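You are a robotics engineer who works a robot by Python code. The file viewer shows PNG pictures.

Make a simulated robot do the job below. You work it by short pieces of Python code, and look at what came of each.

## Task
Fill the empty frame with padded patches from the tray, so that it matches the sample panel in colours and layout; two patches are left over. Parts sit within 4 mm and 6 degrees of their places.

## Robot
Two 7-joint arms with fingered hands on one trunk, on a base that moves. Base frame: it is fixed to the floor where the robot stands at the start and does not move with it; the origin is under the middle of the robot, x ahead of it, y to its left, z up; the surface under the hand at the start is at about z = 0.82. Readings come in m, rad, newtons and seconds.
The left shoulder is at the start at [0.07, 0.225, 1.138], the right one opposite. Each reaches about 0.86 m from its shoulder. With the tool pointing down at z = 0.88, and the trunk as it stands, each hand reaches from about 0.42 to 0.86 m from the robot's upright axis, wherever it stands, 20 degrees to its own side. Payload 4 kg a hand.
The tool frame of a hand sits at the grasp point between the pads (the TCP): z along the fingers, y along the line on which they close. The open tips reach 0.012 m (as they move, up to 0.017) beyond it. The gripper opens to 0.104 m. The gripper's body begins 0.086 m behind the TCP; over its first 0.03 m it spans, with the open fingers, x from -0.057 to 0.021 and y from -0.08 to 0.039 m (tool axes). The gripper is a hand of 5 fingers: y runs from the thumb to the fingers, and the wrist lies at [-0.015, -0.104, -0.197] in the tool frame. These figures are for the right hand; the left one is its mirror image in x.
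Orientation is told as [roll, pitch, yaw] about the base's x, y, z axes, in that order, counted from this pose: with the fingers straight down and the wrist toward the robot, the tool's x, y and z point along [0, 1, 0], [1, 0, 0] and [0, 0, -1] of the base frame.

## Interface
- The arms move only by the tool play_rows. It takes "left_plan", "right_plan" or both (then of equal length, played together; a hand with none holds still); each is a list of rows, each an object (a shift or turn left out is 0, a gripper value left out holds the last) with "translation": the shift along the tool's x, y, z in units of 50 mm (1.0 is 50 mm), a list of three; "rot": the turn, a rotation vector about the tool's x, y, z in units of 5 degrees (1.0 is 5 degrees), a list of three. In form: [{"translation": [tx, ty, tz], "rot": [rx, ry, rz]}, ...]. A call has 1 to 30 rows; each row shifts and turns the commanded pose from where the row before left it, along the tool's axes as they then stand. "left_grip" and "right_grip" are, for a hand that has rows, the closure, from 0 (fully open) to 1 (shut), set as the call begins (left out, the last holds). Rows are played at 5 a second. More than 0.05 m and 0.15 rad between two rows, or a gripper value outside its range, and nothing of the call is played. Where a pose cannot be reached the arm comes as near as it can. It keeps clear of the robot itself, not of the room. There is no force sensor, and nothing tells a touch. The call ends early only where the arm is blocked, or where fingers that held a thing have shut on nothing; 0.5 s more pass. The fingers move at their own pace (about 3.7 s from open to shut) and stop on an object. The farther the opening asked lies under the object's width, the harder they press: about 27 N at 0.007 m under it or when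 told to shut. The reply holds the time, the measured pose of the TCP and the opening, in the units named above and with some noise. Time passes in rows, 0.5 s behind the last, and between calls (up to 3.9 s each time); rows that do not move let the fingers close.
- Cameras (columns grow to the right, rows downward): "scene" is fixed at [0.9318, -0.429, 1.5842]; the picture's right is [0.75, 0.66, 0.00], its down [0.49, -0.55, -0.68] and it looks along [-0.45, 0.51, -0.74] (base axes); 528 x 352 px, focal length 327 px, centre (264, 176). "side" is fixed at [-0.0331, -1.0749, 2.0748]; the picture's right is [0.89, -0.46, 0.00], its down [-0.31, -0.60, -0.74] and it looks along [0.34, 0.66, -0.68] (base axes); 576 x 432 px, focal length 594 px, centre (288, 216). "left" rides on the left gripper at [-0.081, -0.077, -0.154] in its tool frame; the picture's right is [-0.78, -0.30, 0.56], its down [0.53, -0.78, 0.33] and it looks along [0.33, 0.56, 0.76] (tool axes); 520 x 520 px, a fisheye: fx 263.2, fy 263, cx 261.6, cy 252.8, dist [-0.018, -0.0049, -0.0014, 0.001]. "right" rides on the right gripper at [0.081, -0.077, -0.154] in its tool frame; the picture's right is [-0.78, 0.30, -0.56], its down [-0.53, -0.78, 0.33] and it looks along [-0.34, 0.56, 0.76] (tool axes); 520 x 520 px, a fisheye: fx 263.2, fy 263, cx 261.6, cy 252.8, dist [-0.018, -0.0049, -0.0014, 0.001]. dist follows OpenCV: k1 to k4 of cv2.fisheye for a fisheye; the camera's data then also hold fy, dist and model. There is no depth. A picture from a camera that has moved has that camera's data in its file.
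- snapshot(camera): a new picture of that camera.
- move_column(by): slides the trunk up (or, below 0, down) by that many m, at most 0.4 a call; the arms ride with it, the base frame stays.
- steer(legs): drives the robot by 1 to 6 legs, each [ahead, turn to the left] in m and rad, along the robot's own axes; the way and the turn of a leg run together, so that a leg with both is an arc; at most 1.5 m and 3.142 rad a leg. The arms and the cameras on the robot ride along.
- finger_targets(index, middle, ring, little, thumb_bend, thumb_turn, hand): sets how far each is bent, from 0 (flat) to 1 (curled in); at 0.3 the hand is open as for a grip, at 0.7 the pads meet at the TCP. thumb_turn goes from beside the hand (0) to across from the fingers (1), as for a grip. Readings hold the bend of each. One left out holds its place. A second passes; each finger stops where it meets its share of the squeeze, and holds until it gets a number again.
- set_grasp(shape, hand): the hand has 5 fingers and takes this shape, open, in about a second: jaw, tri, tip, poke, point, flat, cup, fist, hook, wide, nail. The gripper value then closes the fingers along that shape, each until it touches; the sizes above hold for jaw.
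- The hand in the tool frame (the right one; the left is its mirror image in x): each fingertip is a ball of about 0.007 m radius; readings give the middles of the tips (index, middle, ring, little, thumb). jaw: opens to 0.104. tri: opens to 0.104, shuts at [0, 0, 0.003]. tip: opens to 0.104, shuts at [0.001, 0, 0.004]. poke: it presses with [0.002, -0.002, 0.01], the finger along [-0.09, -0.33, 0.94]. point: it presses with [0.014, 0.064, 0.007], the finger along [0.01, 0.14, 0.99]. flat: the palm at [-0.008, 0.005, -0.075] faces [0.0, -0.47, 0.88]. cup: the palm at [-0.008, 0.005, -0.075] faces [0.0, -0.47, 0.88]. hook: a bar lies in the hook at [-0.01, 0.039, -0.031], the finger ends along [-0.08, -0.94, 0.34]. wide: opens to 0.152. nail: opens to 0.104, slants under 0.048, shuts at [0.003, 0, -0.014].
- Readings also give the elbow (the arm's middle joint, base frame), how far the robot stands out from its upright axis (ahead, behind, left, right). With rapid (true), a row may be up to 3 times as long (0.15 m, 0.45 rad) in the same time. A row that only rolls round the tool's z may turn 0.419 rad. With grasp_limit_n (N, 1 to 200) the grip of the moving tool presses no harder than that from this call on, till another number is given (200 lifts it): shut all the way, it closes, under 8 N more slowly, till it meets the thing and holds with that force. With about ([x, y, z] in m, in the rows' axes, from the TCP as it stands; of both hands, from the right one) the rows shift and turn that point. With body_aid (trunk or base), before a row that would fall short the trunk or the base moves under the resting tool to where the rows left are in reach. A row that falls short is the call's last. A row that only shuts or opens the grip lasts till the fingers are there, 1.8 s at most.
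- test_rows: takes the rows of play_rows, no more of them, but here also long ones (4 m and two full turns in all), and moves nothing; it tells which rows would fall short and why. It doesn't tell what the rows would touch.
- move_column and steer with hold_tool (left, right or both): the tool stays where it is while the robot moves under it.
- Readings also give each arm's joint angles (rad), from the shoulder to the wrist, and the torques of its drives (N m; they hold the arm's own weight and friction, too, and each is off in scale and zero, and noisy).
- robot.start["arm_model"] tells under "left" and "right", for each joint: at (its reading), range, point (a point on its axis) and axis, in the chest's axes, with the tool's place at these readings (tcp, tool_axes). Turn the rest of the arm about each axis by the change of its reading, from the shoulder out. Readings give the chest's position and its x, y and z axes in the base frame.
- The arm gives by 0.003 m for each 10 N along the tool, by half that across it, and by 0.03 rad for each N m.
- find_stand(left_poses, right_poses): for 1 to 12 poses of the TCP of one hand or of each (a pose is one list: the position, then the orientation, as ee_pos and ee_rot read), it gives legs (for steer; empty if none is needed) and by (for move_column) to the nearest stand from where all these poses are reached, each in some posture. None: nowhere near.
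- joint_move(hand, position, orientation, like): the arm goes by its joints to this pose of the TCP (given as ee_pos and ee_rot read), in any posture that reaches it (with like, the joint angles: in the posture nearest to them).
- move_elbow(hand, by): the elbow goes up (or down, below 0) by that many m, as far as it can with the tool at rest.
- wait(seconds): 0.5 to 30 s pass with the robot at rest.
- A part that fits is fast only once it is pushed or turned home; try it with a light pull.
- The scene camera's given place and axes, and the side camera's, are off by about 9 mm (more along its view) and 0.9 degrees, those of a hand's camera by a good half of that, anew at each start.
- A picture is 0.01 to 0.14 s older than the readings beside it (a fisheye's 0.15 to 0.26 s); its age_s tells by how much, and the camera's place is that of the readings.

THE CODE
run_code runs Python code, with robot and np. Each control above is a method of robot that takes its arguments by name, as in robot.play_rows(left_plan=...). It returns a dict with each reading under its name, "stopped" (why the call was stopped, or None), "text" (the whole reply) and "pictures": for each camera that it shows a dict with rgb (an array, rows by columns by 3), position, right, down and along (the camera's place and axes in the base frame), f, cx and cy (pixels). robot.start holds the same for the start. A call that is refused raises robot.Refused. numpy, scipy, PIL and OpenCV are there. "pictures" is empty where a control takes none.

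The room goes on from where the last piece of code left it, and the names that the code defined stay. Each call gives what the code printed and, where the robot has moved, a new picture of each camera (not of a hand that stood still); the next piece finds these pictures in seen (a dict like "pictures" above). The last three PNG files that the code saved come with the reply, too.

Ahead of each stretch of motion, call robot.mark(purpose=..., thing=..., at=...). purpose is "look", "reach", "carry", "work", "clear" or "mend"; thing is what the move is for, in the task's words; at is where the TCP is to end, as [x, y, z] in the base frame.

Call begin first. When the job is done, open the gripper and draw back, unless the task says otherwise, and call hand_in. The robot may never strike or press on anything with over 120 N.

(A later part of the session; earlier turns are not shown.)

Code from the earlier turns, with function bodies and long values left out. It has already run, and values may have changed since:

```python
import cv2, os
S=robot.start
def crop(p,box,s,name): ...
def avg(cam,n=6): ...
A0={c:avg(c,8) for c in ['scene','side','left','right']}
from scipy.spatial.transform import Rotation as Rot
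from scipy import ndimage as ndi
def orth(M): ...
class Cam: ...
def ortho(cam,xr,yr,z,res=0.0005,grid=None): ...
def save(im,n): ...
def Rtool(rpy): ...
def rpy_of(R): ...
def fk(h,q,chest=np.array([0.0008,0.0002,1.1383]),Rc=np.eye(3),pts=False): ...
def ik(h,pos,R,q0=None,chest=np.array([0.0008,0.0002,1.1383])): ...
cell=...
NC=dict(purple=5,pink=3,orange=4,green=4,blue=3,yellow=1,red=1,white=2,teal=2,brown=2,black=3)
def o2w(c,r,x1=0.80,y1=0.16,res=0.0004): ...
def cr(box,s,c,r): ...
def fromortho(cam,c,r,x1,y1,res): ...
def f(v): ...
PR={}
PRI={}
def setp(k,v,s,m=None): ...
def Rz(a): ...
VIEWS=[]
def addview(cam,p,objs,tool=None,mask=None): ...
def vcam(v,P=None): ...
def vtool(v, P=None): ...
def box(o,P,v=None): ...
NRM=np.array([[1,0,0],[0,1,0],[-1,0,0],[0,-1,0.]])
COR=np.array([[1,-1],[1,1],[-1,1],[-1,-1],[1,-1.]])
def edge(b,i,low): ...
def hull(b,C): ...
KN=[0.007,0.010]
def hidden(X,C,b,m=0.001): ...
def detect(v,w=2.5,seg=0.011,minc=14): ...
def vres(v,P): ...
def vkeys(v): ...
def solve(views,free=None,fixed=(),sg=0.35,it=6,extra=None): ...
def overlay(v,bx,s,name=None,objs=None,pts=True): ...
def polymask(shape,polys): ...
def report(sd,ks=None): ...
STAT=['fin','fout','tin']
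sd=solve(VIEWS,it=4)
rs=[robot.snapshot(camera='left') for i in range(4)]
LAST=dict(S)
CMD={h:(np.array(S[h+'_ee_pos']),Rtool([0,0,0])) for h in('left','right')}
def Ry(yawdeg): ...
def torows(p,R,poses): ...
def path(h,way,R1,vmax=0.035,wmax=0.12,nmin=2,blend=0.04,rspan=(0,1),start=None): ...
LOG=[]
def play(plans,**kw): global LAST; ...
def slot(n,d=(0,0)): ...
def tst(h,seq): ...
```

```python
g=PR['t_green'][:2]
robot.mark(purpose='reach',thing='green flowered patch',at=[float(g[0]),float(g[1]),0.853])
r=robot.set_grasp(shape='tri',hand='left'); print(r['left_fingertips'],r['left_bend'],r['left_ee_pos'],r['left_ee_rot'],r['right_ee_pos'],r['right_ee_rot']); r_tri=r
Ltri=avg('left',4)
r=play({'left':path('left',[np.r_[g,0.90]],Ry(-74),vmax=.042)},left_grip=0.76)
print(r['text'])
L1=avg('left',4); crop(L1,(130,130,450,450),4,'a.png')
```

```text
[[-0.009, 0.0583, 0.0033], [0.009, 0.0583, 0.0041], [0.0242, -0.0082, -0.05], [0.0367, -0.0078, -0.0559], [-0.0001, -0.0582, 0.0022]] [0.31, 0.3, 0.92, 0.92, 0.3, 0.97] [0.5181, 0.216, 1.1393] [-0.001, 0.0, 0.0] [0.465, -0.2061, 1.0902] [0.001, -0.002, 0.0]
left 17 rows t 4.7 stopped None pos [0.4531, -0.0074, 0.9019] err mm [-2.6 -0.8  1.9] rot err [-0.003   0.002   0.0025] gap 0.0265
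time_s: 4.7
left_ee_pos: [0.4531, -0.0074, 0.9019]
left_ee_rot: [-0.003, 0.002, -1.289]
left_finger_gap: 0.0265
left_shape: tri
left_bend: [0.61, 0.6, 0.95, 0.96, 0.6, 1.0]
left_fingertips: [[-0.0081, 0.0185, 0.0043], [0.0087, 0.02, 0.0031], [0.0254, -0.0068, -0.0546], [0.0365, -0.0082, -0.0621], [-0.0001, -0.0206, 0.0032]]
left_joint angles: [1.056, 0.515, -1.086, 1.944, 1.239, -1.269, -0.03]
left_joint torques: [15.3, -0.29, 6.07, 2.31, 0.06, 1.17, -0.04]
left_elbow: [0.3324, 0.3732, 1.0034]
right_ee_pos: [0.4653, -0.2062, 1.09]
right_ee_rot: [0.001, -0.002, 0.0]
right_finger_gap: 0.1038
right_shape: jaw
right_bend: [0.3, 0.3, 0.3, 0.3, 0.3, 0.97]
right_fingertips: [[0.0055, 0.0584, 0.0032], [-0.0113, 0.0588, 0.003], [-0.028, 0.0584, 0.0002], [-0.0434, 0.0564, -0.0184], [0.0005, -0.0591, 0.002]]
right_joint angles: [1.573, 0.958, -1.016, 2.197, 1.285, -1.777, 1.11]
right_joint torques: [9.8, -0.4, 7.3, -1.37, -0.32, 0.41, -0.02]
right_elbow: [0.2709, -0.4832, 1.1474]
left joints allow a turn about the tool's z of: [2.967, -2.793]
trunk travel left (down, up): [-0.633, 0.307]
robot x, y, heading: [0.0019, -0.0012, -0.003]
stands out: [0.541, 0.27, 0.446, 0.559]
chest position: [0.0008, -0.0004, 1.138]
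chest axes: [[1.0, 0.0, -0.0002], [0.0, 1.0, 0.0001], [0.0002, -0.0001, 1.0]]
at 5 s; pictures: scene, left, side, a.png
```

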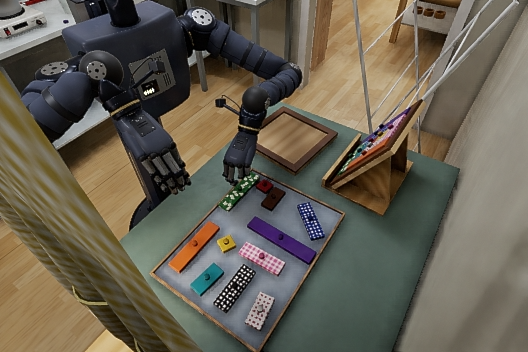

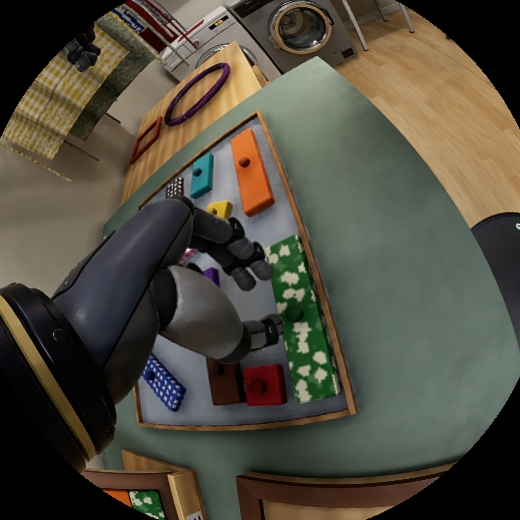

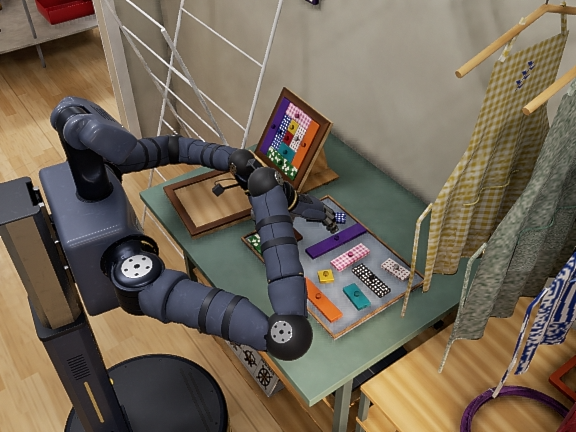

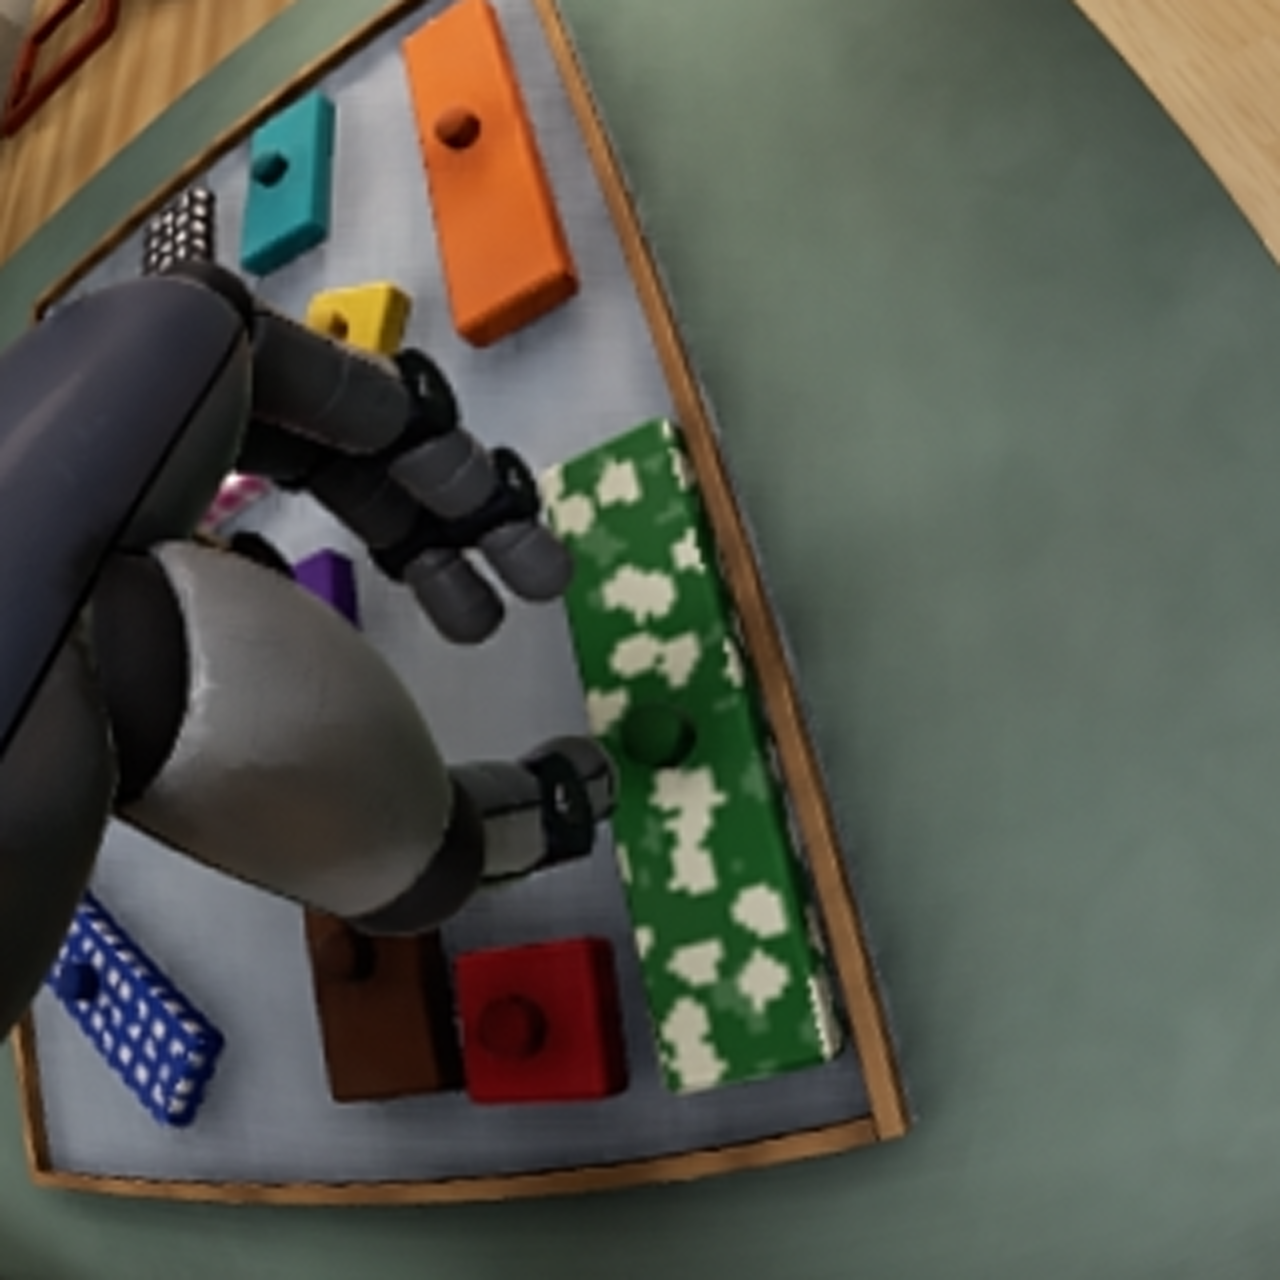

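```python
r1=r
def mount(h,rr):
    C=Cam(rr['pictures'][h]); R=Rtool(rr[h+'_ee_rot']); return R.T@(C.pos-np.array(rr[h+'_ee_pos'])),R.T@C.R
print(r1['pictures'].keys())
for h,rr in[('left',S),('right',S)]+([('left',r1)] if 'left' in r1['pictures'] else []): print(h,*mount(h,rr))
print(L1['position'],seen['left']['position'],L1['along'],seen['left']['along'],L1['age_s'],seen['left']['age_s'])
r=robot.snapshot(camera='left'); print(r['pictures']['left']['position'],r['taken'])
print(open('now.json').read()[:1500])
```

```text
dict_keys([])
left [-0.0816 -0.0762 -0.1547] [[-0.7762  0.5345  0.3344]
 [-0.2958 -0.7771  0.5555]
 [ 0.5568  0.3322  0.7613]]
right [ 0.0818 -0.0755 -0.1539] [[-0.7768 -0.5334 -0.3346]
 [ 0.296  -0.7784  0.5537]
 [-0.5558  0.3311  0.7625]]
[0.3557 0.0442 1.0559] [0.3557 0.0442 1.0559] [ 0.4709 -0.4417 -0.7636] [ 0.4709 -0.4417 -0.7636] 0.188 0.188
[0.3557 0.0442 1.0559] 
{"scene": "pics/055_scene", "right": "pics/055_right", "left": "pics/055_left", "side": "pics/055_side"}
at 5 s; pictures: none, as the robot has not moved
```

```python
MR={'left':orth(np.array([[-0.7765,0.534,0.3345],[-0.2959,-0.7778,0.5546],[0.5563,0.3317,0.7619]]))}
MR['right']=np.diag([-1,1,1])@MR['left']@np.diag([-1,1,1])
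MP={'left':np.array([-0.0814,-0.0766,-0.1543]),'right':np.array([0.0814,-0.0766,-0.1543])}
def toolof(h,p):
    C=Cam(p); R=C.R@MR[h].T; return C.pos-R@MP[h],R
for h,p,rr in[('left',A0['left'],S),('left',Ltri,r_tri),('left',L1,r1),('right',A0['right'],S),('right',seen['right'],r1)]:
    t=toolof(h,p); f_=fk(h,rr[h+'_joint angles'],np.array(rr['chest position']),np.array(rr['chest axes']).T); print(h,t[0],rpy_of(t[1]),'| read',rr[h+'_ee_pos'],rr[h+'_ee_rot'],'| fk',f_[0],rpy_of(f_[1]))
HM={'left':polymask((520,520),[[(0,275),(50,290),(100,235),(140,200),(182,190),(240,213),(250,235),(268,240),(279,272),(272,286),(260,287),(250,296),(236,292),(250,316),(278,308),(290,322),(282,348),(255,356),(235,368),(200,362),(160,342),(120,420),(115,460),(80,480),(0,400)]])}
v=addview('left',L1,STAT+['t_'+n for n in NC],tool=toolof('left',L1),mask=HM['left'])
for w in(5,3,2,1.5):
    detect(v,w); sd=solve(VIEWS,it=3)
report(sd,['geo','frame','tray','cam_left','cam_right','t_green','v2','v4']); print([(len(vres(v,PR)),np.median(np.abs(vres(v,PR))).round(2)) for v in VIEWS])
def drawtips(im,v,tips,bx,s,rad=0.007,tool=None):
    C=vcam(v); p,R=tool or vtool(v)
    for t in tips:
        X=p+R@np.array(t); d=X-C.pos; d/=np.linalg.norm(d); a=np.cross(d,[0,0,1]); a/=np.linalg.norm(a); b=np.cross(d,a); th=np.linspace(0,6.3,40)[:,None]
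        u=C.proj(X+rad*(np.cos(th)*a+np.sin(th)*b)); cv2.polylines(im,[(((u-bx[:2]+.5)*s-.5)*16).astype(np.int32)],False,(255,255,0),1,cv2.LINE_AA,4)
    return im
overlay(v,(120,100,450,520),3,'a.png')
bx=(215,240,325,350); save(drawtips(overlay(v,bx,10),v,r1['left_fingertips'],bx,10),'b.png')
save(np.hstack([overlay(v,(185,145,265,225),8),overlay(v,(185,145,265,225),8,objs=[],pts=False)]),'c.png')
```

```text
left [0.5188 0.2159 1.1398] [-0.0007 -0.0009 -0.0006] | read [0.5182, 0.216, 1.1393] [-0.001, 0.0, 0.0] | fk [0.5179 0.216  1.1396] [ 0.0017  0.0013 -0.0003]
left [0.5187 0.2159 1.1398] [-0.0006 -0.001  -0.0002] | read [0.5181, 0.216, 1.1393] [-0.001, 0.0, 0.0] | fk [0.518  0.2159 1.1397] [0.0005 0.0012 0.0013]
left [ 0.4544 -0.0071  0.9012] [-0.0048  0.0002 -1.2914] | read [0.4531, -0.0074, 0.9019] [-0.003, 0.002, -1.289] | fk [ 0.4548 -0.0069  0.9001] [-0.0057  0.0028 -1.2897]
right [ 0.466  -0.2058  1.0897] [ 0.0013 -0.001  -0.0006] | read [0.4651, -0.2062, 1.0902] [0.001, -0.002, 0.0] | fk [ 0.4657 -0.2058  1.091 ] [ 0.0018  0.0012 -0.0009]
right [ 0.4662 -0.2059  1.0896] [ 0.0014 -0.001  -0.0005] | read [0.4653, -0.2062, 1.09] [0.001, -0.002, 0.0] | fk [ 0.4659 -0.2063  1.0904] [ 0.0024  0.0009 -0.0008]
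geo [ 39.95   1.16  10.64 828.83] +- [0.12 0.15 0.22 2.54]
frame [411.43 286.83  17.05 843.55 201.84 252.7    7.27  12.  ] +- [0.71 0.69 2.63 2.53 0.5  0.56 0.52 6.  ]
tray [ 609.32 -103.16  136.19  831.24  317.48  426.99   -0.  ] +- [0.98 1.   2.37 2.59 0.8  1.01 0.  ]
cam_left [-0.62  4.72  2.18  2.87  4.6   4.22] +- [1.33 1.   1.88 1.61 1.36 1.9 ]
cam_right [ 1.56 -2.13  3.47  0.79 13.36 -2.32] +- [1.56 1.18 1.93 1.98 1.8  2.07]
t_green [ 457.06   -3.49 1701.31] +- [0.67 0.72 3.7 ]
v2 [0.06 0.11 0.05 1.67 1.55 1.48] +- [0.3  0.3  0.29 0.87 0.9  0.81]
v4 [-0.07 -0.06 -0.04 -1.55 -1.36 -1.31] +- [0.3  0.3  0.29 0.86 0.9  0.81]
[(339, np.float64(0.1)), (225, np.float64(0.07)), (309, np.float64(0.1)), (300, np.float64(0.14)), (154, np.float64(0.2))]
at 5 s; pictures: a.png, b.png, c.png
```

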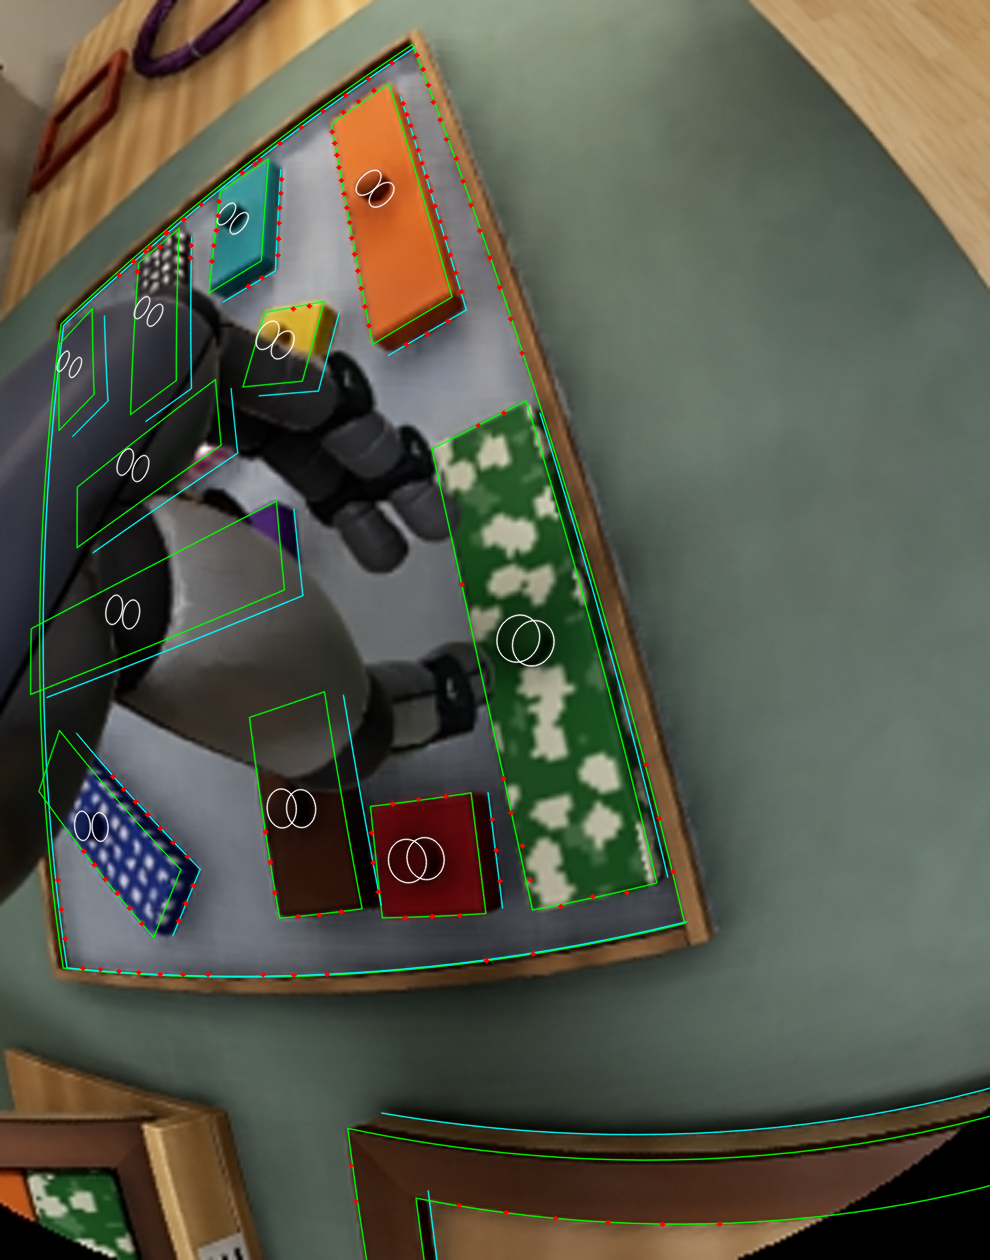

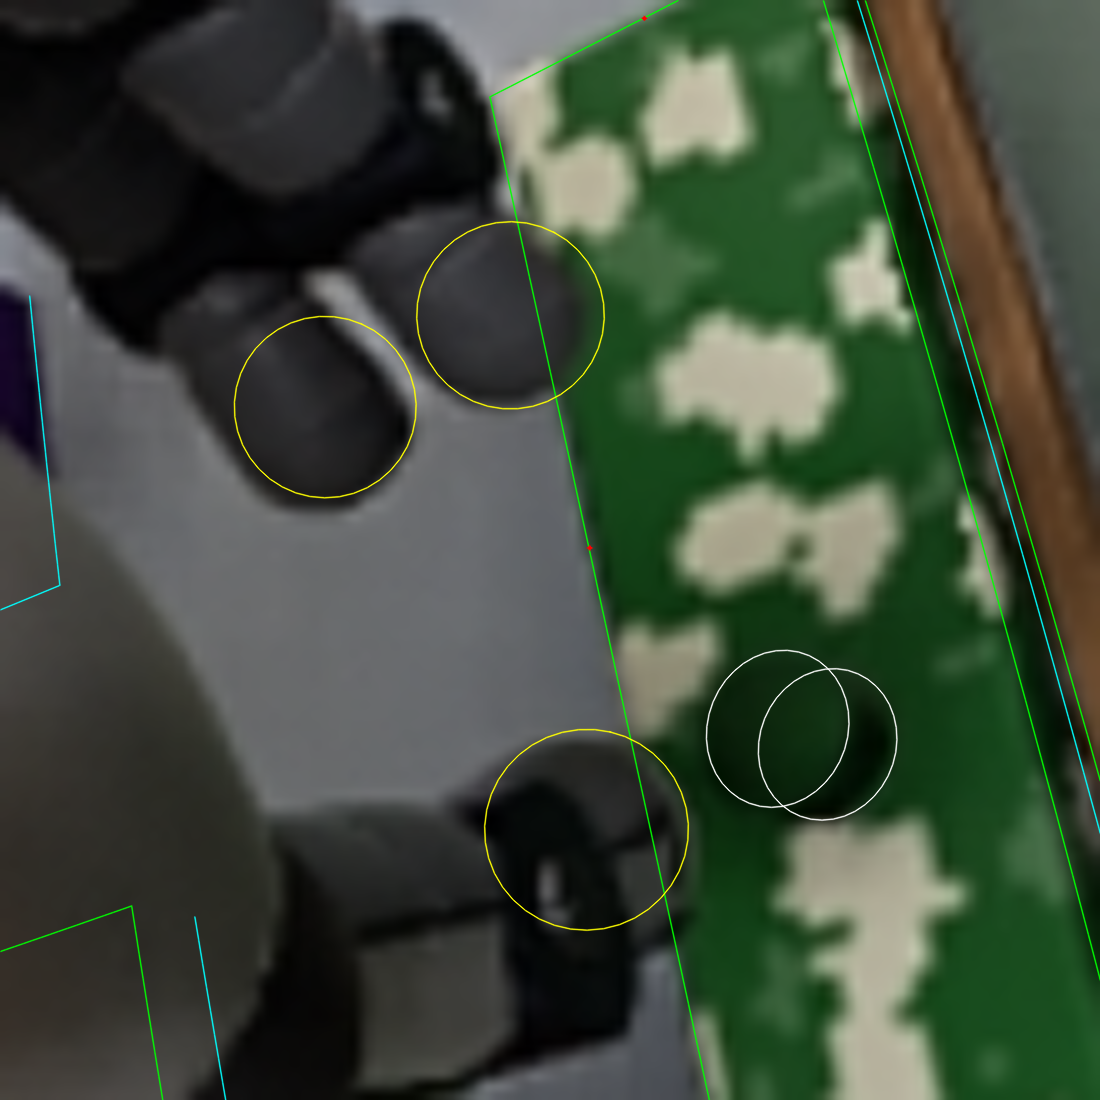

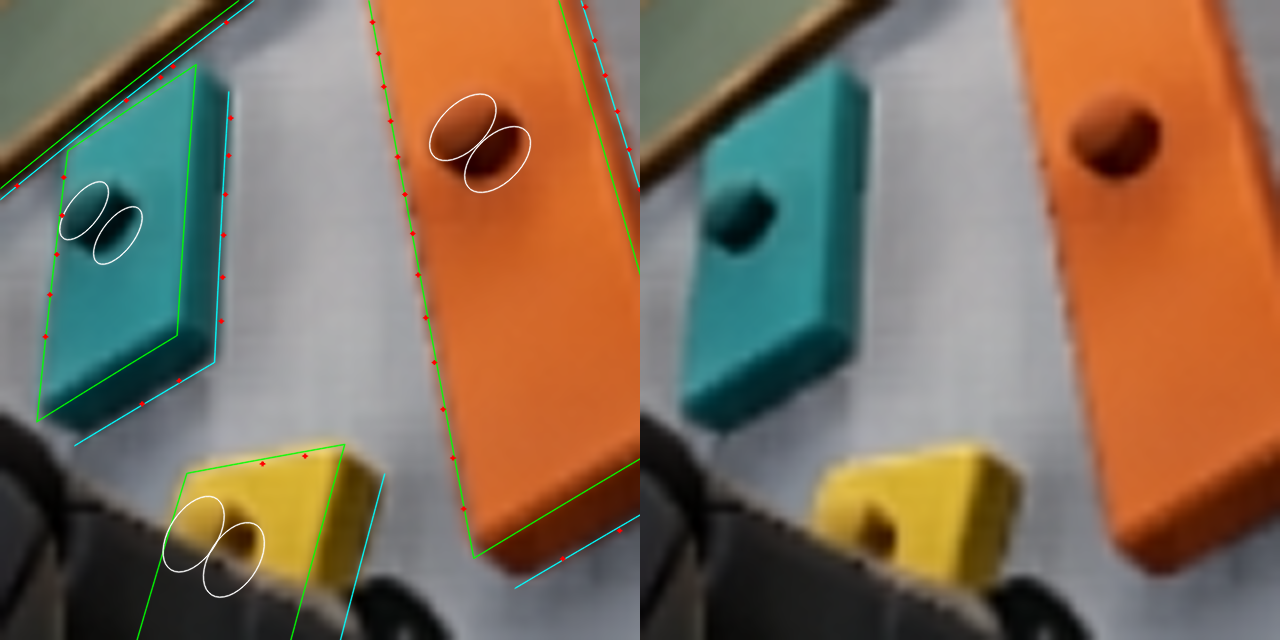

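```python
setp('geo',[0.04,0.001,0.012,0.828,0.0015],[.003,.002,.004,.02,.001])
setp('knob',[0.007,0.009,0.001],[.002,.004,.0007])
def redge(o,b,i,low,P):
    "edge of the core box and the rounding radius"
    c,R,hs,h=b; r=P['geo'][4] if '_' in o else 0.
    z=-r if not low else -h+r
    return c+R@np.r_[COR[i]*(hs-r),z],c+R@np.r_[COR[i+1]*(hs-r),z],r
def vres(v,P):
    C=vcam(v,P); B={o:box(o,P,v) for o in {m[0] for m in v['meas']}}; out=[]
    for (o,i,low,U),rc in zip(v['meas'],v['rays']):
        P0,P1,r=redge(o,B[o],i,low,P); a=P0-C.pos; b=P1-C.pos
        n=np.array([a[1]*b[2]-a[2]*b[1],a[2]*b[0]-a[0]*b[2],a[0]*b[1]-a[1]*b[0]]); nl=np.sqrt(n@n); n/=nl; e=b-a; d=nl/np.sqrt(e@e)
        out.append((rc@(C.R.T@n)-r/d*np.sqrt(1-(rc@(C.R.T@e))**2/(e@e)))*C.f)
    return np.concatenate(out) if out else np.zeros(0)
# sign check: n must point outward
v=VIEWS[4]; C=vcam(v); b=box('t_red',PR); 
for i in range(4):
    P0,P1=edge(b,i,0); print(np.sign(np.cross(P0-C.pos,P1-C.pos)@(b[1]@NRM[i])),end=' ')
ang=np.linspace(0,2*np.pi,72,endpoint=False)
def knobpts(b,P):
    r,h,e=P['knob']; prof=[(r,0)]+[(r-e+e*np.cos(t),h-e+e*np.sin(t)) for t in np.linspace(0,np.pi/2,4)]
    return b[0]+np.concatenate([np.c_[rr*np.cos(ang),rr*np.sin(ang),ang*0+z] for rr,z in prof])@b[1].T
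def knobterm(v,o,w=1.8):
    u=vcam(v).proj(knobpts(box(o,PR,v),PR)); N=[];U=[]
    for a in np.linspace(0,2*np.pi,16,endpoint=False):
        nn=np.array([np.cos(a),np.sin(a)]); u0=u[(u@nn).argmax()]; s=np.arange(-w-2,w+2.01,.125); G=(u0+s[:,None]*nn)[:,None]
        pr=cv2.remap(v['im'],G[...,0].astype(np.float32),G[...,1].astype(np.float32),cv2.INTER_CUBIC)
        g=ndi.gaussian_filter1d(pr.sum(2)[:,0],3,order=1,mode='nearest')*8; ok=np.where(np.abs(s)<=w)[0]; j=ok[g[ok].argmax()]
        if j in(ok[0],ok[-1]) or g[j]<8: continue
        N.append(nn);U.append(u0+s[j]*nn)
    N=np.array(N);U=np.array(U)
    def fn(P): u=vcam(v,P).proj(knobpts(box(o,P,v),P)); return ((U*N).sum(1)-(u@N.T).max(0))/0.35
    return (fn,['cam_'+v['cam'],'v%d'%v['id'],'geo','knob',o],True)
EX=[knobterm(VIEWS[4],o) for o in('t_orange','t_teal','t_red')]+[knobterm(VIEWS[3],o,1.2) for o in('t_orange','t_teal','t_yellow')]
for k in('v2','v3','v4'): PRI[k]=(np.zeros(6),np.array([.0004]*3+[.0015]*3))
sd=solve(VIEWS,it=5,extra=EX)
report(sd,['geo','knob','frame','tray','cam_left','cam_right','t_green','v2','v4']); print([(len(vres(v,PR)),np.median(np.abs(vres(v,PR))).round(2)) for v in VIEWS])
for e in EX: print(np.round(e[0](PR)*.35,1))
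crop(L1,(228,148,262,178),28,'a.png'); crop(L1,(235,355,295,415),16,'b.png')
```

```text
1.0 1.0 1.0 1.0 geo [ 40.     0.62  14.05 826.26   3.16] +- [0.12 0.17 0.28 2.57 0.28]
frame [412.27 286.59  15.96 842.72 201.87 252.78   7.25  12.  ] +- [0.8  0.84 2.64 2.56 0.54 0.62 0.52 6.  ]
tray [ 610.02 -104.24  135.99  833.52  319.74  429.15   -0.  ] +- [1.05 1.06 2.39 2.6  0.86 1.08 0.  ]
cam_left [-0.72  4.04  3.22  1.92  5.54  4.42] +- [1.34 1.06 1.9  1.76 1.56 2.01]
cam_right [ 1.54 -2.47  4.02 -0.76 13.73 -2.3 ] +- [1.58 1.22 1.96 2.18 1.99 2.26]
t_green [ 457.52   -4.05 1700.44] +- [0.74 0.81 3.7 ]
v2 [0.06 0.19 0.07 2.92 2.17 1.98] +- [0.39 0.39 0.38 1.2  1.26 1.14]
v4 [-0.08 -0.11 -0.05 -2.75 -1.67 -1.58] +- [0.39 0.39 0.38 1.19 1.24 1.14]
[(339, np.float64(0.11)), (225, np.float64(0.07)), (309, np.float64(0.08)), (300, np.float64(0.13)), (154, np.float64(0.2))]
[-0.5 -0.2 -0.1 -0.6 -0.9 -1.   0.3 -0.1 -0.  -0.1 -2.5 -0.6 -0.5 -0.4 -0.8 -0.7]
[ 0.  -0.3 -0.3 -0.3 -0.4 -0.6  0.   0.3 -0.1 -0.3 -0.7 -2.3 -1.1 -0.6 -0.1 -0.2]
[ 0.2 -0.2  0.3  0.9  0.8 -0.3 -0.   0.5 -0.2  0.1  0.2  0.2  0.3 -0.1  0.  -0.1]
[-0.5 -0.9 -0.9 -0.   0.2 -0.1 -0.2 -0.2 -0.2 -0.4 -0.1  0.3  0.3  0.2  0.3]
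[-0.9 -0.8 -0.1 -0.1 -0.  -0.2 -0.1 -0.3 -0.3 -0.3 -0.2 -0.   0.4 -0.1  0.3]
[ 0.   0.4  0.2  0.3  0.   0.   0.   0.1 -0.  -0.1  0.3  0.4  0.6  0.7  0.2 -0.1]
at 5 s; pictures: a.png, b.png
```

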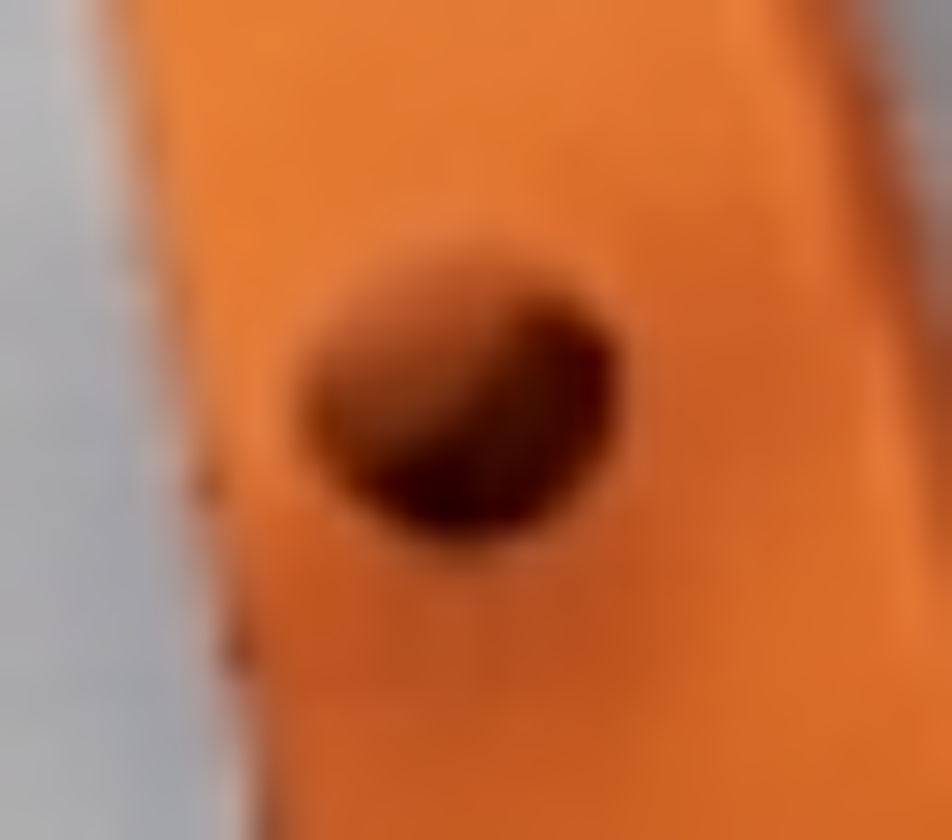

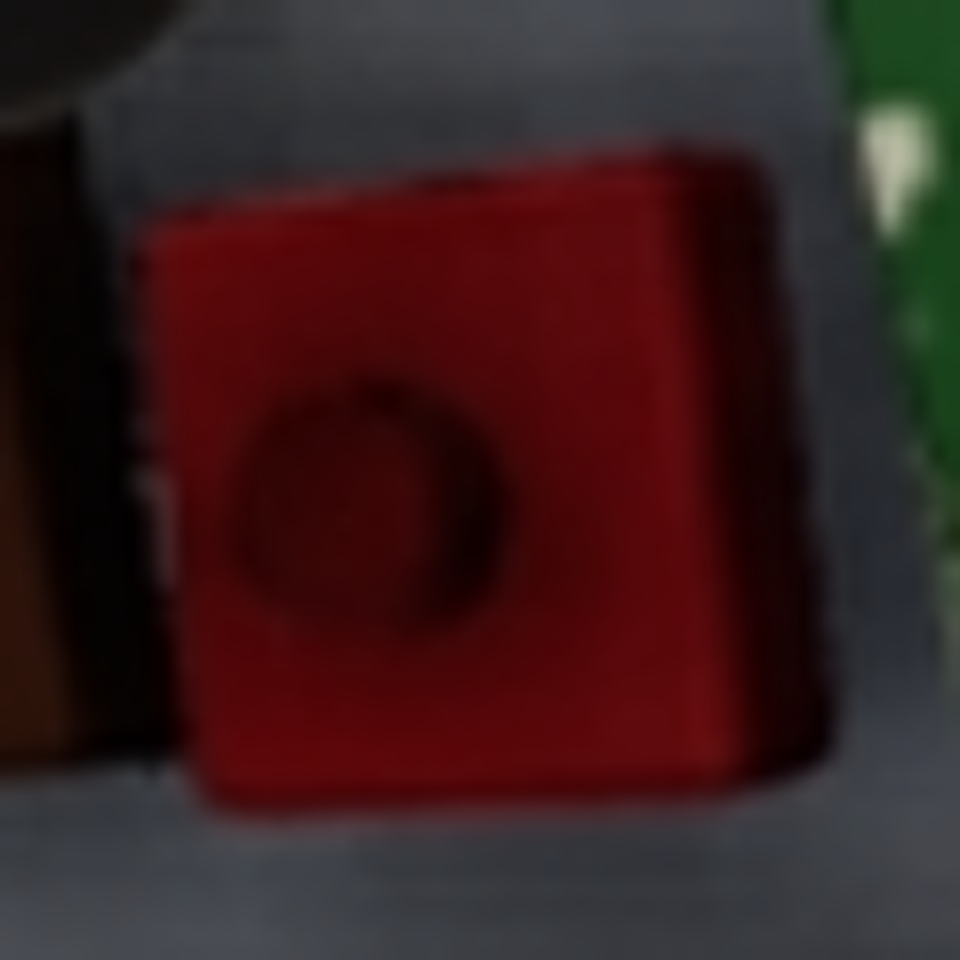

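```python
_solve=solve
def solve(views,free=None,fixed=(),sg=0.35,it=6,extra=None):
    if free is None:
        free=[]
        for kk in [vkeys(v) for v in views]+[e[1] for e in (extra or [])]: free+=[k for k in kk if k in PR and k not in free]
    return _solve(views,free,fixed,sg,it,extra)
setp('geo',PR['geo'],[.0003,.002,.001,.02,.0003],[.04,.001,.012,.827,.0018])
for v in VIEWS: detect(v,1.5)
sd=solve(VIEWS,it=5,extra=EX)
report(sd,['geo','knob','frame','cam_left','t_green','v2','v4'])
v=VIEWS[4]; p,R=vtool(v); k=box('t_green',PR)[0]; rel=R.T@(k-p); print('knob base in tool',rel)
kw=v['tool'][0]+v['tool'][1]@rel; print(kw,k)
KOFF=np.array([0,0.0008,0])
tgt=k+(v['tool'][0]-p)-Ry(-74)@KOFF; tgt[2]+=0.0102+0.003; print(tgt)
r=play({'left':path('left',[tgt],Ry(-74),vmax=.016)})
print(r['left_fingertips'],r['left_joint torques'])
```

```text
geo [ 39.93   0.83  13.23 827.8    2.28] +- [0.12 0.15 0.29 2.58 0.23]
knob [6.79 8.98 0.36] +- [0.1  0.5  0.63]
frame [412.   286.5   16.85 843.69 201.6  252.43   7.24  12.  ] +- [0.81 0.86 2.66 2.57 0.54 0.62 0.52 6.  ]
cam_left [-0.5   4.43  2.5   2.46  3.92  4.4 ] +- [1.35 1.07 1.91 1.78 1.61 2.02]
t_green [ 457.39   -3.51 1698.71] +- [0.75 0.83 3.74]
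v2 [0.09 0.18 0.06 2.7  2.28 1.46] +- [0.39 0.39 0.38 1.21 1.27 1.14]
v4 [-0.1  -0.1  -0.05 -2.47 -1.93 -1.07] +- [0.39 0.39 0.38 1.2  1.26 1.14]
knob base in tool [ 0.0036 -0.0024  0.0604]
[ 0.4569 -0.0039  0.8408] [ 0.4574 -0.0035  0.841 ]
[ 0.4568 -0.0031  0.854 ]
left 5 rows t 6.0 stopped None pos [0.4552, -0.0038, 0.8541] err mm [-1.6 -0.7  0.1] rot err [-0.007  -0.002   0.0045] gap 0.0265
[[-0.0081, 0.0185, 0.0043], [0.0087, 0.02, 0.0031], [0.0254, -0.0068, -0.0546], [0.0365, -0.0082, -0.0621], [-0.0001, -0.0206, 0.0032]] [14.7, 0.38, 5.58, 3.66, 0.12, 1.18, 0.01]
at 6 s; pictures: scene, left, side
```

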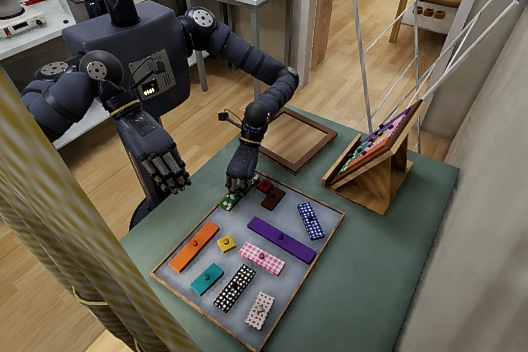

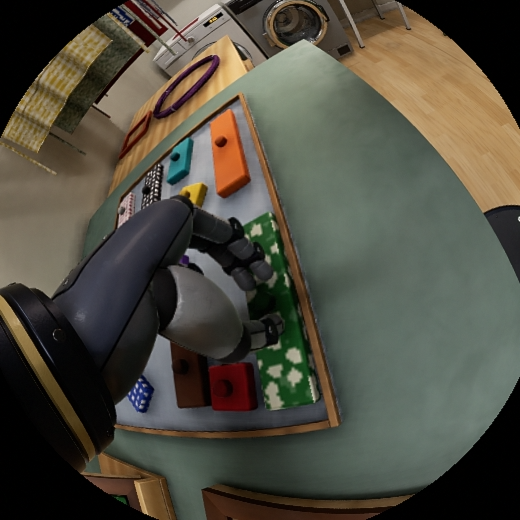

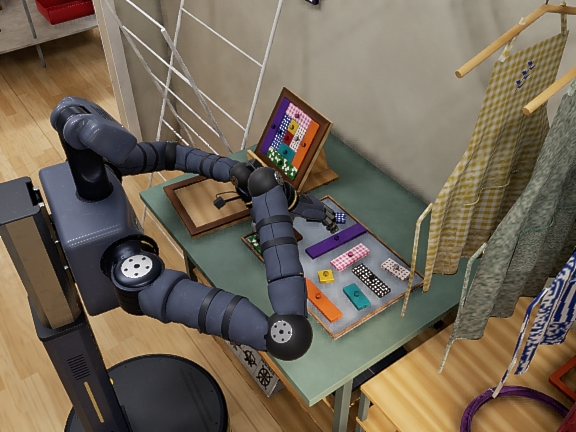

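```python
TRAY=['t_'+n for n in NC]; PLACED=[]
def look(h,extra_objs=(),n=3,ws=(3,2,1.5),free=(),objs=None):
    p=avg(h,n); t=toolof(h,p)
    v=addview(h,p,(STAT+TRAY+PLACED if objs is None else objs)+list(extra_objs),tool=t,mask=HM[h]); k='v%d'%v['id']
    PRI[k]=(np.zeros(6),np.array([.0005]*3+[.002]*3))
    for w in ws:
        detect(v,w); sd=solve([v],free=[k]+list(free),it=4)
    v['sd']=sd
    print('view',v['id'],'tool',t[0],'cmd err',np.round((t[0]-CMD[h][0])*1e3,2),np.round(np.degrees(Rot.from_matrix(t[1]@CMD[h][1].T).as_rotvec()),2),'vis-read',np.round((vtool(v)[0]-t[0])*1e3,2),np.round(np.degrees(Rot.from_matrix(vtool(v)[1]@t[1].T).as_rotvec()),2),'n',len(vres(v,PR)),'med',np.median(np.abs(vres(v,PR))).round(2))
    return v
def knobrel(v,o): p,R=vtool(v); return R.T@(box(o,PR,v)[0]-p)
KN[:]=PR['knob'][:2]
v=look('left'); print(knobrel(v,'t_green'))
sd=solve(VIEWS,it=3,extra=EX); report(sd,['geo','knob','frame','cam_left','t_green','v2','v4','v5']); print(knobrel(v,'t_green'))
overlay(v,(120,70,450,520),3,'a.png')
bx=(215,240,325,350); save(drawtips(overlay(v,bx,10),v,r['left_fingertips'],bx,10),'b.png')
```

```text
view 5 tool [ 0.4543 -0.004   0.8544] cmd err [-2.43 -0.89  0.37] [-0.08  0.22  0.08] vis-read [-0.17 -1.04 -0.66] [-0.07  0.24 -0.23] n 132 med 0.21
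[ 0.0036 -0.0006  0.0127]
geo [ 39.96   0.9   13.53 827.36   2.33] +- [0.1  0.14 0.25 2.51 0.22]
knob [6.78 8.94 0.3 ] +- [0.1  0.5  0.64]
frame [412.02 286.5   16.96 843.63 201.48 252.28   7.24  12.  ] +- [0.77 0.79 2.65 2.51 0.5  0.56 0.52 6.  ]
cam_left [-0.77  4.59  2.97  3.02  5.57  4.03] +- [1.34 1.03 1.89 1.68 1.44 1.97]
t_green [ 457.43   -3.36 1697.96] +- [0.71 0.78 3.54]
v2 [0.11 0.2  0.08 1.93 1.35 1.46] +- [0.39 0.39 0.38 1.16 1.23 1.06]
v4 [ 0.03 -0.09 -0.39 -3.2  -2.87 -1.36] +- [0.33 0.33 0.31 1.08 1.12 1.02]
v5 [-0.24 -0.05  0.51  2.74  3.59  0.45] +- [0.37 0.37 0.34 1.19 1.26 1.07]
[ 0.0037 -0.0004  0.013 ]
at 6 s; pictures: a.png, b.png
```

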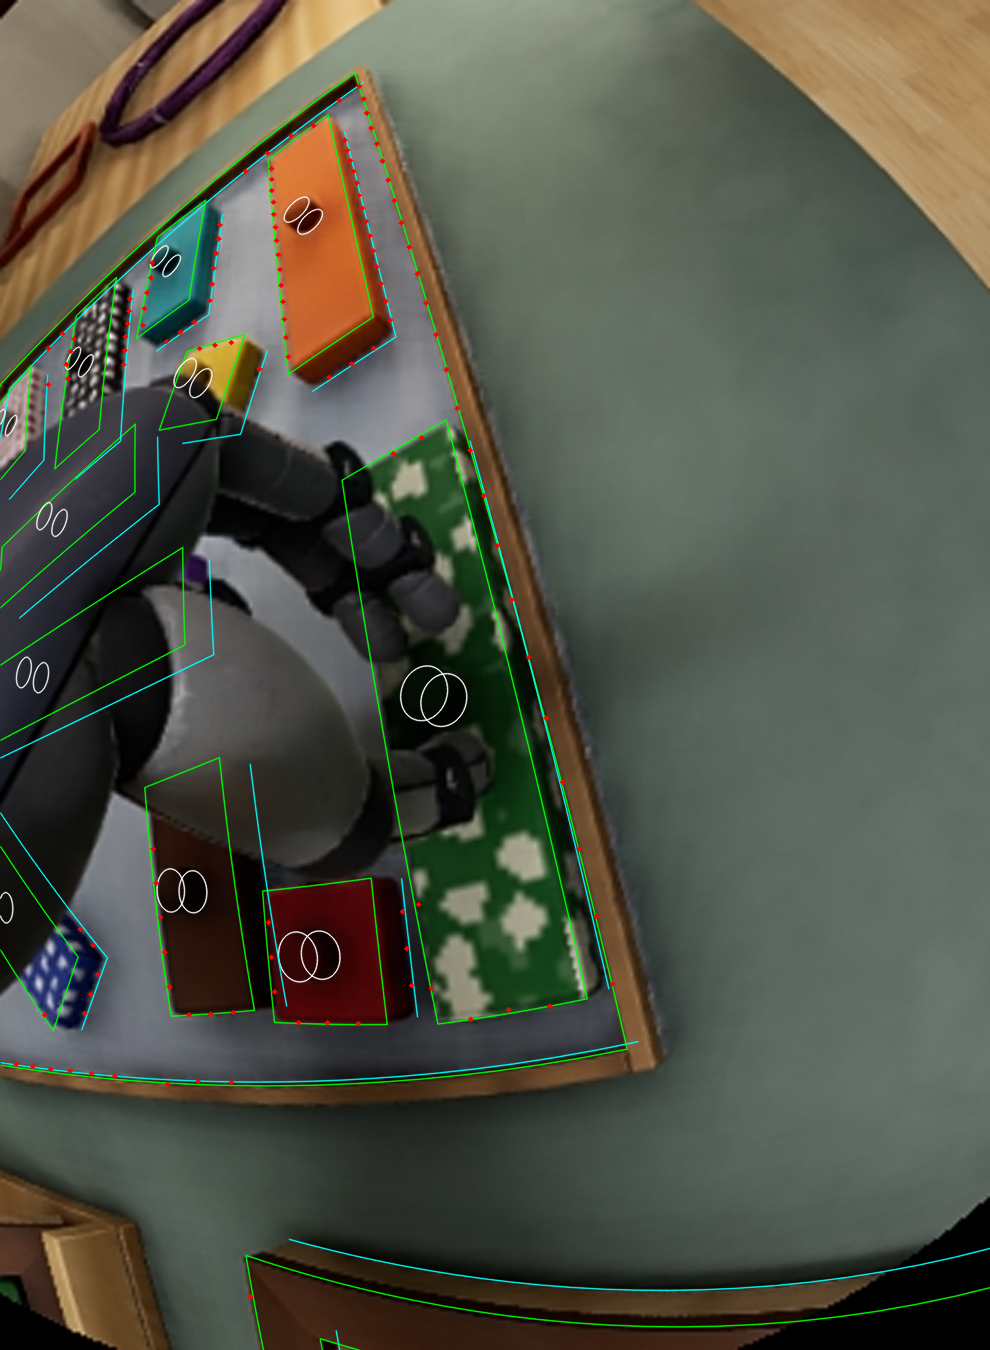

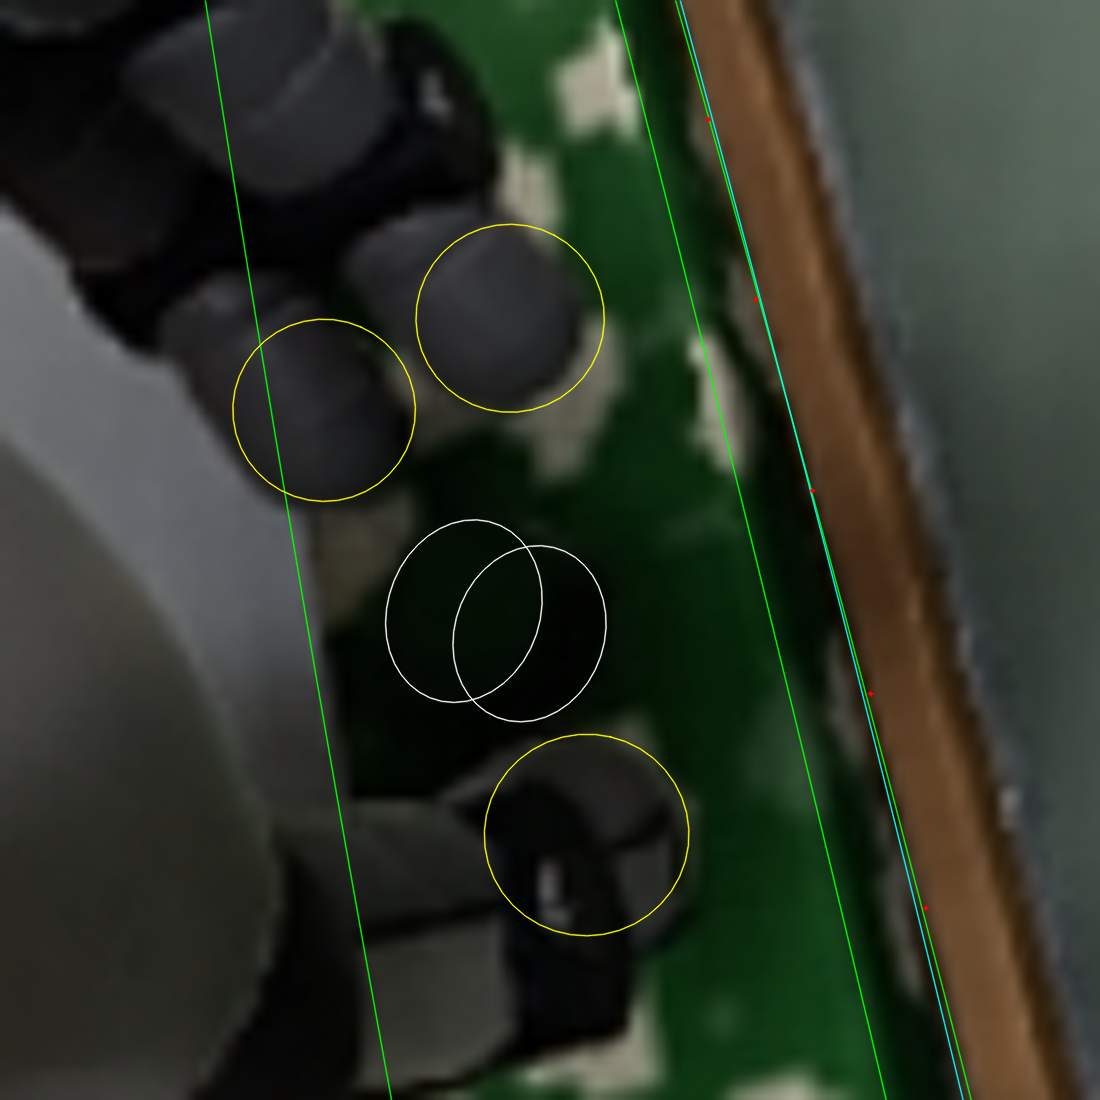

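```python
VS=np.array([.0008]*3+[.003]*3)
for k in('v2','v3','v4','v5'): PRI[k]=(np.zeros(6),VS)
def look(h,extra_objs=(),n=3,ws=(3,2,1.5),free=(),objs=None,**kw):
    p=avg(h,n); t=toolof(h,p)
    v=addview(h,p,(STAT+TRAY+PLACED if objs is None else objs)+list(extra_objs),tool=t,mask=HM[h]); k='v%d'%v['id']; v['cmd']=CMD[h]; v['read']=LAST; v.update(kw)
    PRI[k]=(np.zeros(6),VS); refit(v,ws,free); return v
def refit(v,ws=(2,1.5),free=()):
    for w in ws:
        detect(v,w); sd=solve([v],free=['v%d'%v['id']]+list(free),it=4)
    v['sd']=sd; vinfo(v)
def vinfo(v):
    t=v['tool']; c=v['cmd']; q=vtool(v); e=lambda a:(np.round((a[0]-c[0])*1e3,2),np.round(np.degrees(Rot.from_matrix(a[1]@c[1].T).as_rotvec()),2))
    print('view',v['id'],'tool',q[0],'read-cmd',*e(t),'vis-cmd',*e(q),'n',len(vres(v,PR)),'med',np.median(np.abs(vres(v,PR))).round(2))
VIEWS[4]['cmd']=LOG[0][1]; VIEWS[5]['cmd']=LOG[1][1]
sd=solve(VIEWS,it=3,extra=EX); report(sd,['cam_left']); vinfo(VIEWS[4]); vinfo(VIEWS[5])
rel=knobrel(VIEWS[5],'t_green'); print(rel)
def nudge(h,d,dyaw=0,n=2,**kw):
    p,R=CMD[h]; return play({h:path(h,[p+np.array(d)],Rz(np.radians(dyaw))@R,vmax=.012,nmin=n)},**kw)
r=nudge('left',CMD['left'][1]@(rel-[0.0003,0.0008,0.0095]))
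print(r['left_fingertips'],r['left_joint torques'])
v=look('left'); print(knobrel(v,'t_green'))
bx=(215,240,325,350); save(drawtips(overlay(v,bx,8),v,r['left_fingertips'],bx,8),'b.png')
```

```text
cam_left [-0.77  4.3   3.    3.09  5.69  3.61] +- [1.43 1.21 2.   2.12 1.96 2.34]
view 4 tool [ 0.4546 -0.0066  0.9018] read-cmd [-1.38 -0.54  1.2 ] [-0.06  0.27  0.01] vis-cmd [-1.11  0.02  1.77] [0.05 0.09 0.25] n 143 med 0.18
view 5 tool [ 0.4542 -0.0046  0.8541] read-cmd [-2.43 -0.89  0.37] [-0.08  0.22  0.08] vis-cmd [-2.58 -1.56  0.06] [-0.13  0.42 -0.11] n 132 med 0.17
[ 0.0034 -0.0002  0.0128]
left 2 rows t 6.8 stopped None pos [0.4586, -0.0034, 0.8513] err mm [-0.8 -2.1  0.6] rot err [-0.005   0.001   0.0015] gap 0.0265
[[-0.0081, 0.0185, 0.0043], [0.0087, 0.02, 0.0031], [0.0254, -0.0068, -0.0546], [0.0365, -0.0082, -0.0621], [-0.0001, -0.0206, 0.0032]] [14.73, 1.28, 5.45, 3.52, -0.07, 0.78, -0.08]
view 6 tool [ 0.4575 -0.0038  0.8513] read-cmd [-0.6  -1.3   1.65] [-0.15  0.27  0.13] vis-cmd [-1.91 -2.49  0.57] [-0.24  0.42 -0.19] n 135 med 0.18
[-0.0001 -0.0003  0.01  ]
at 7 s; pictures: scene, left, side, b.png
```

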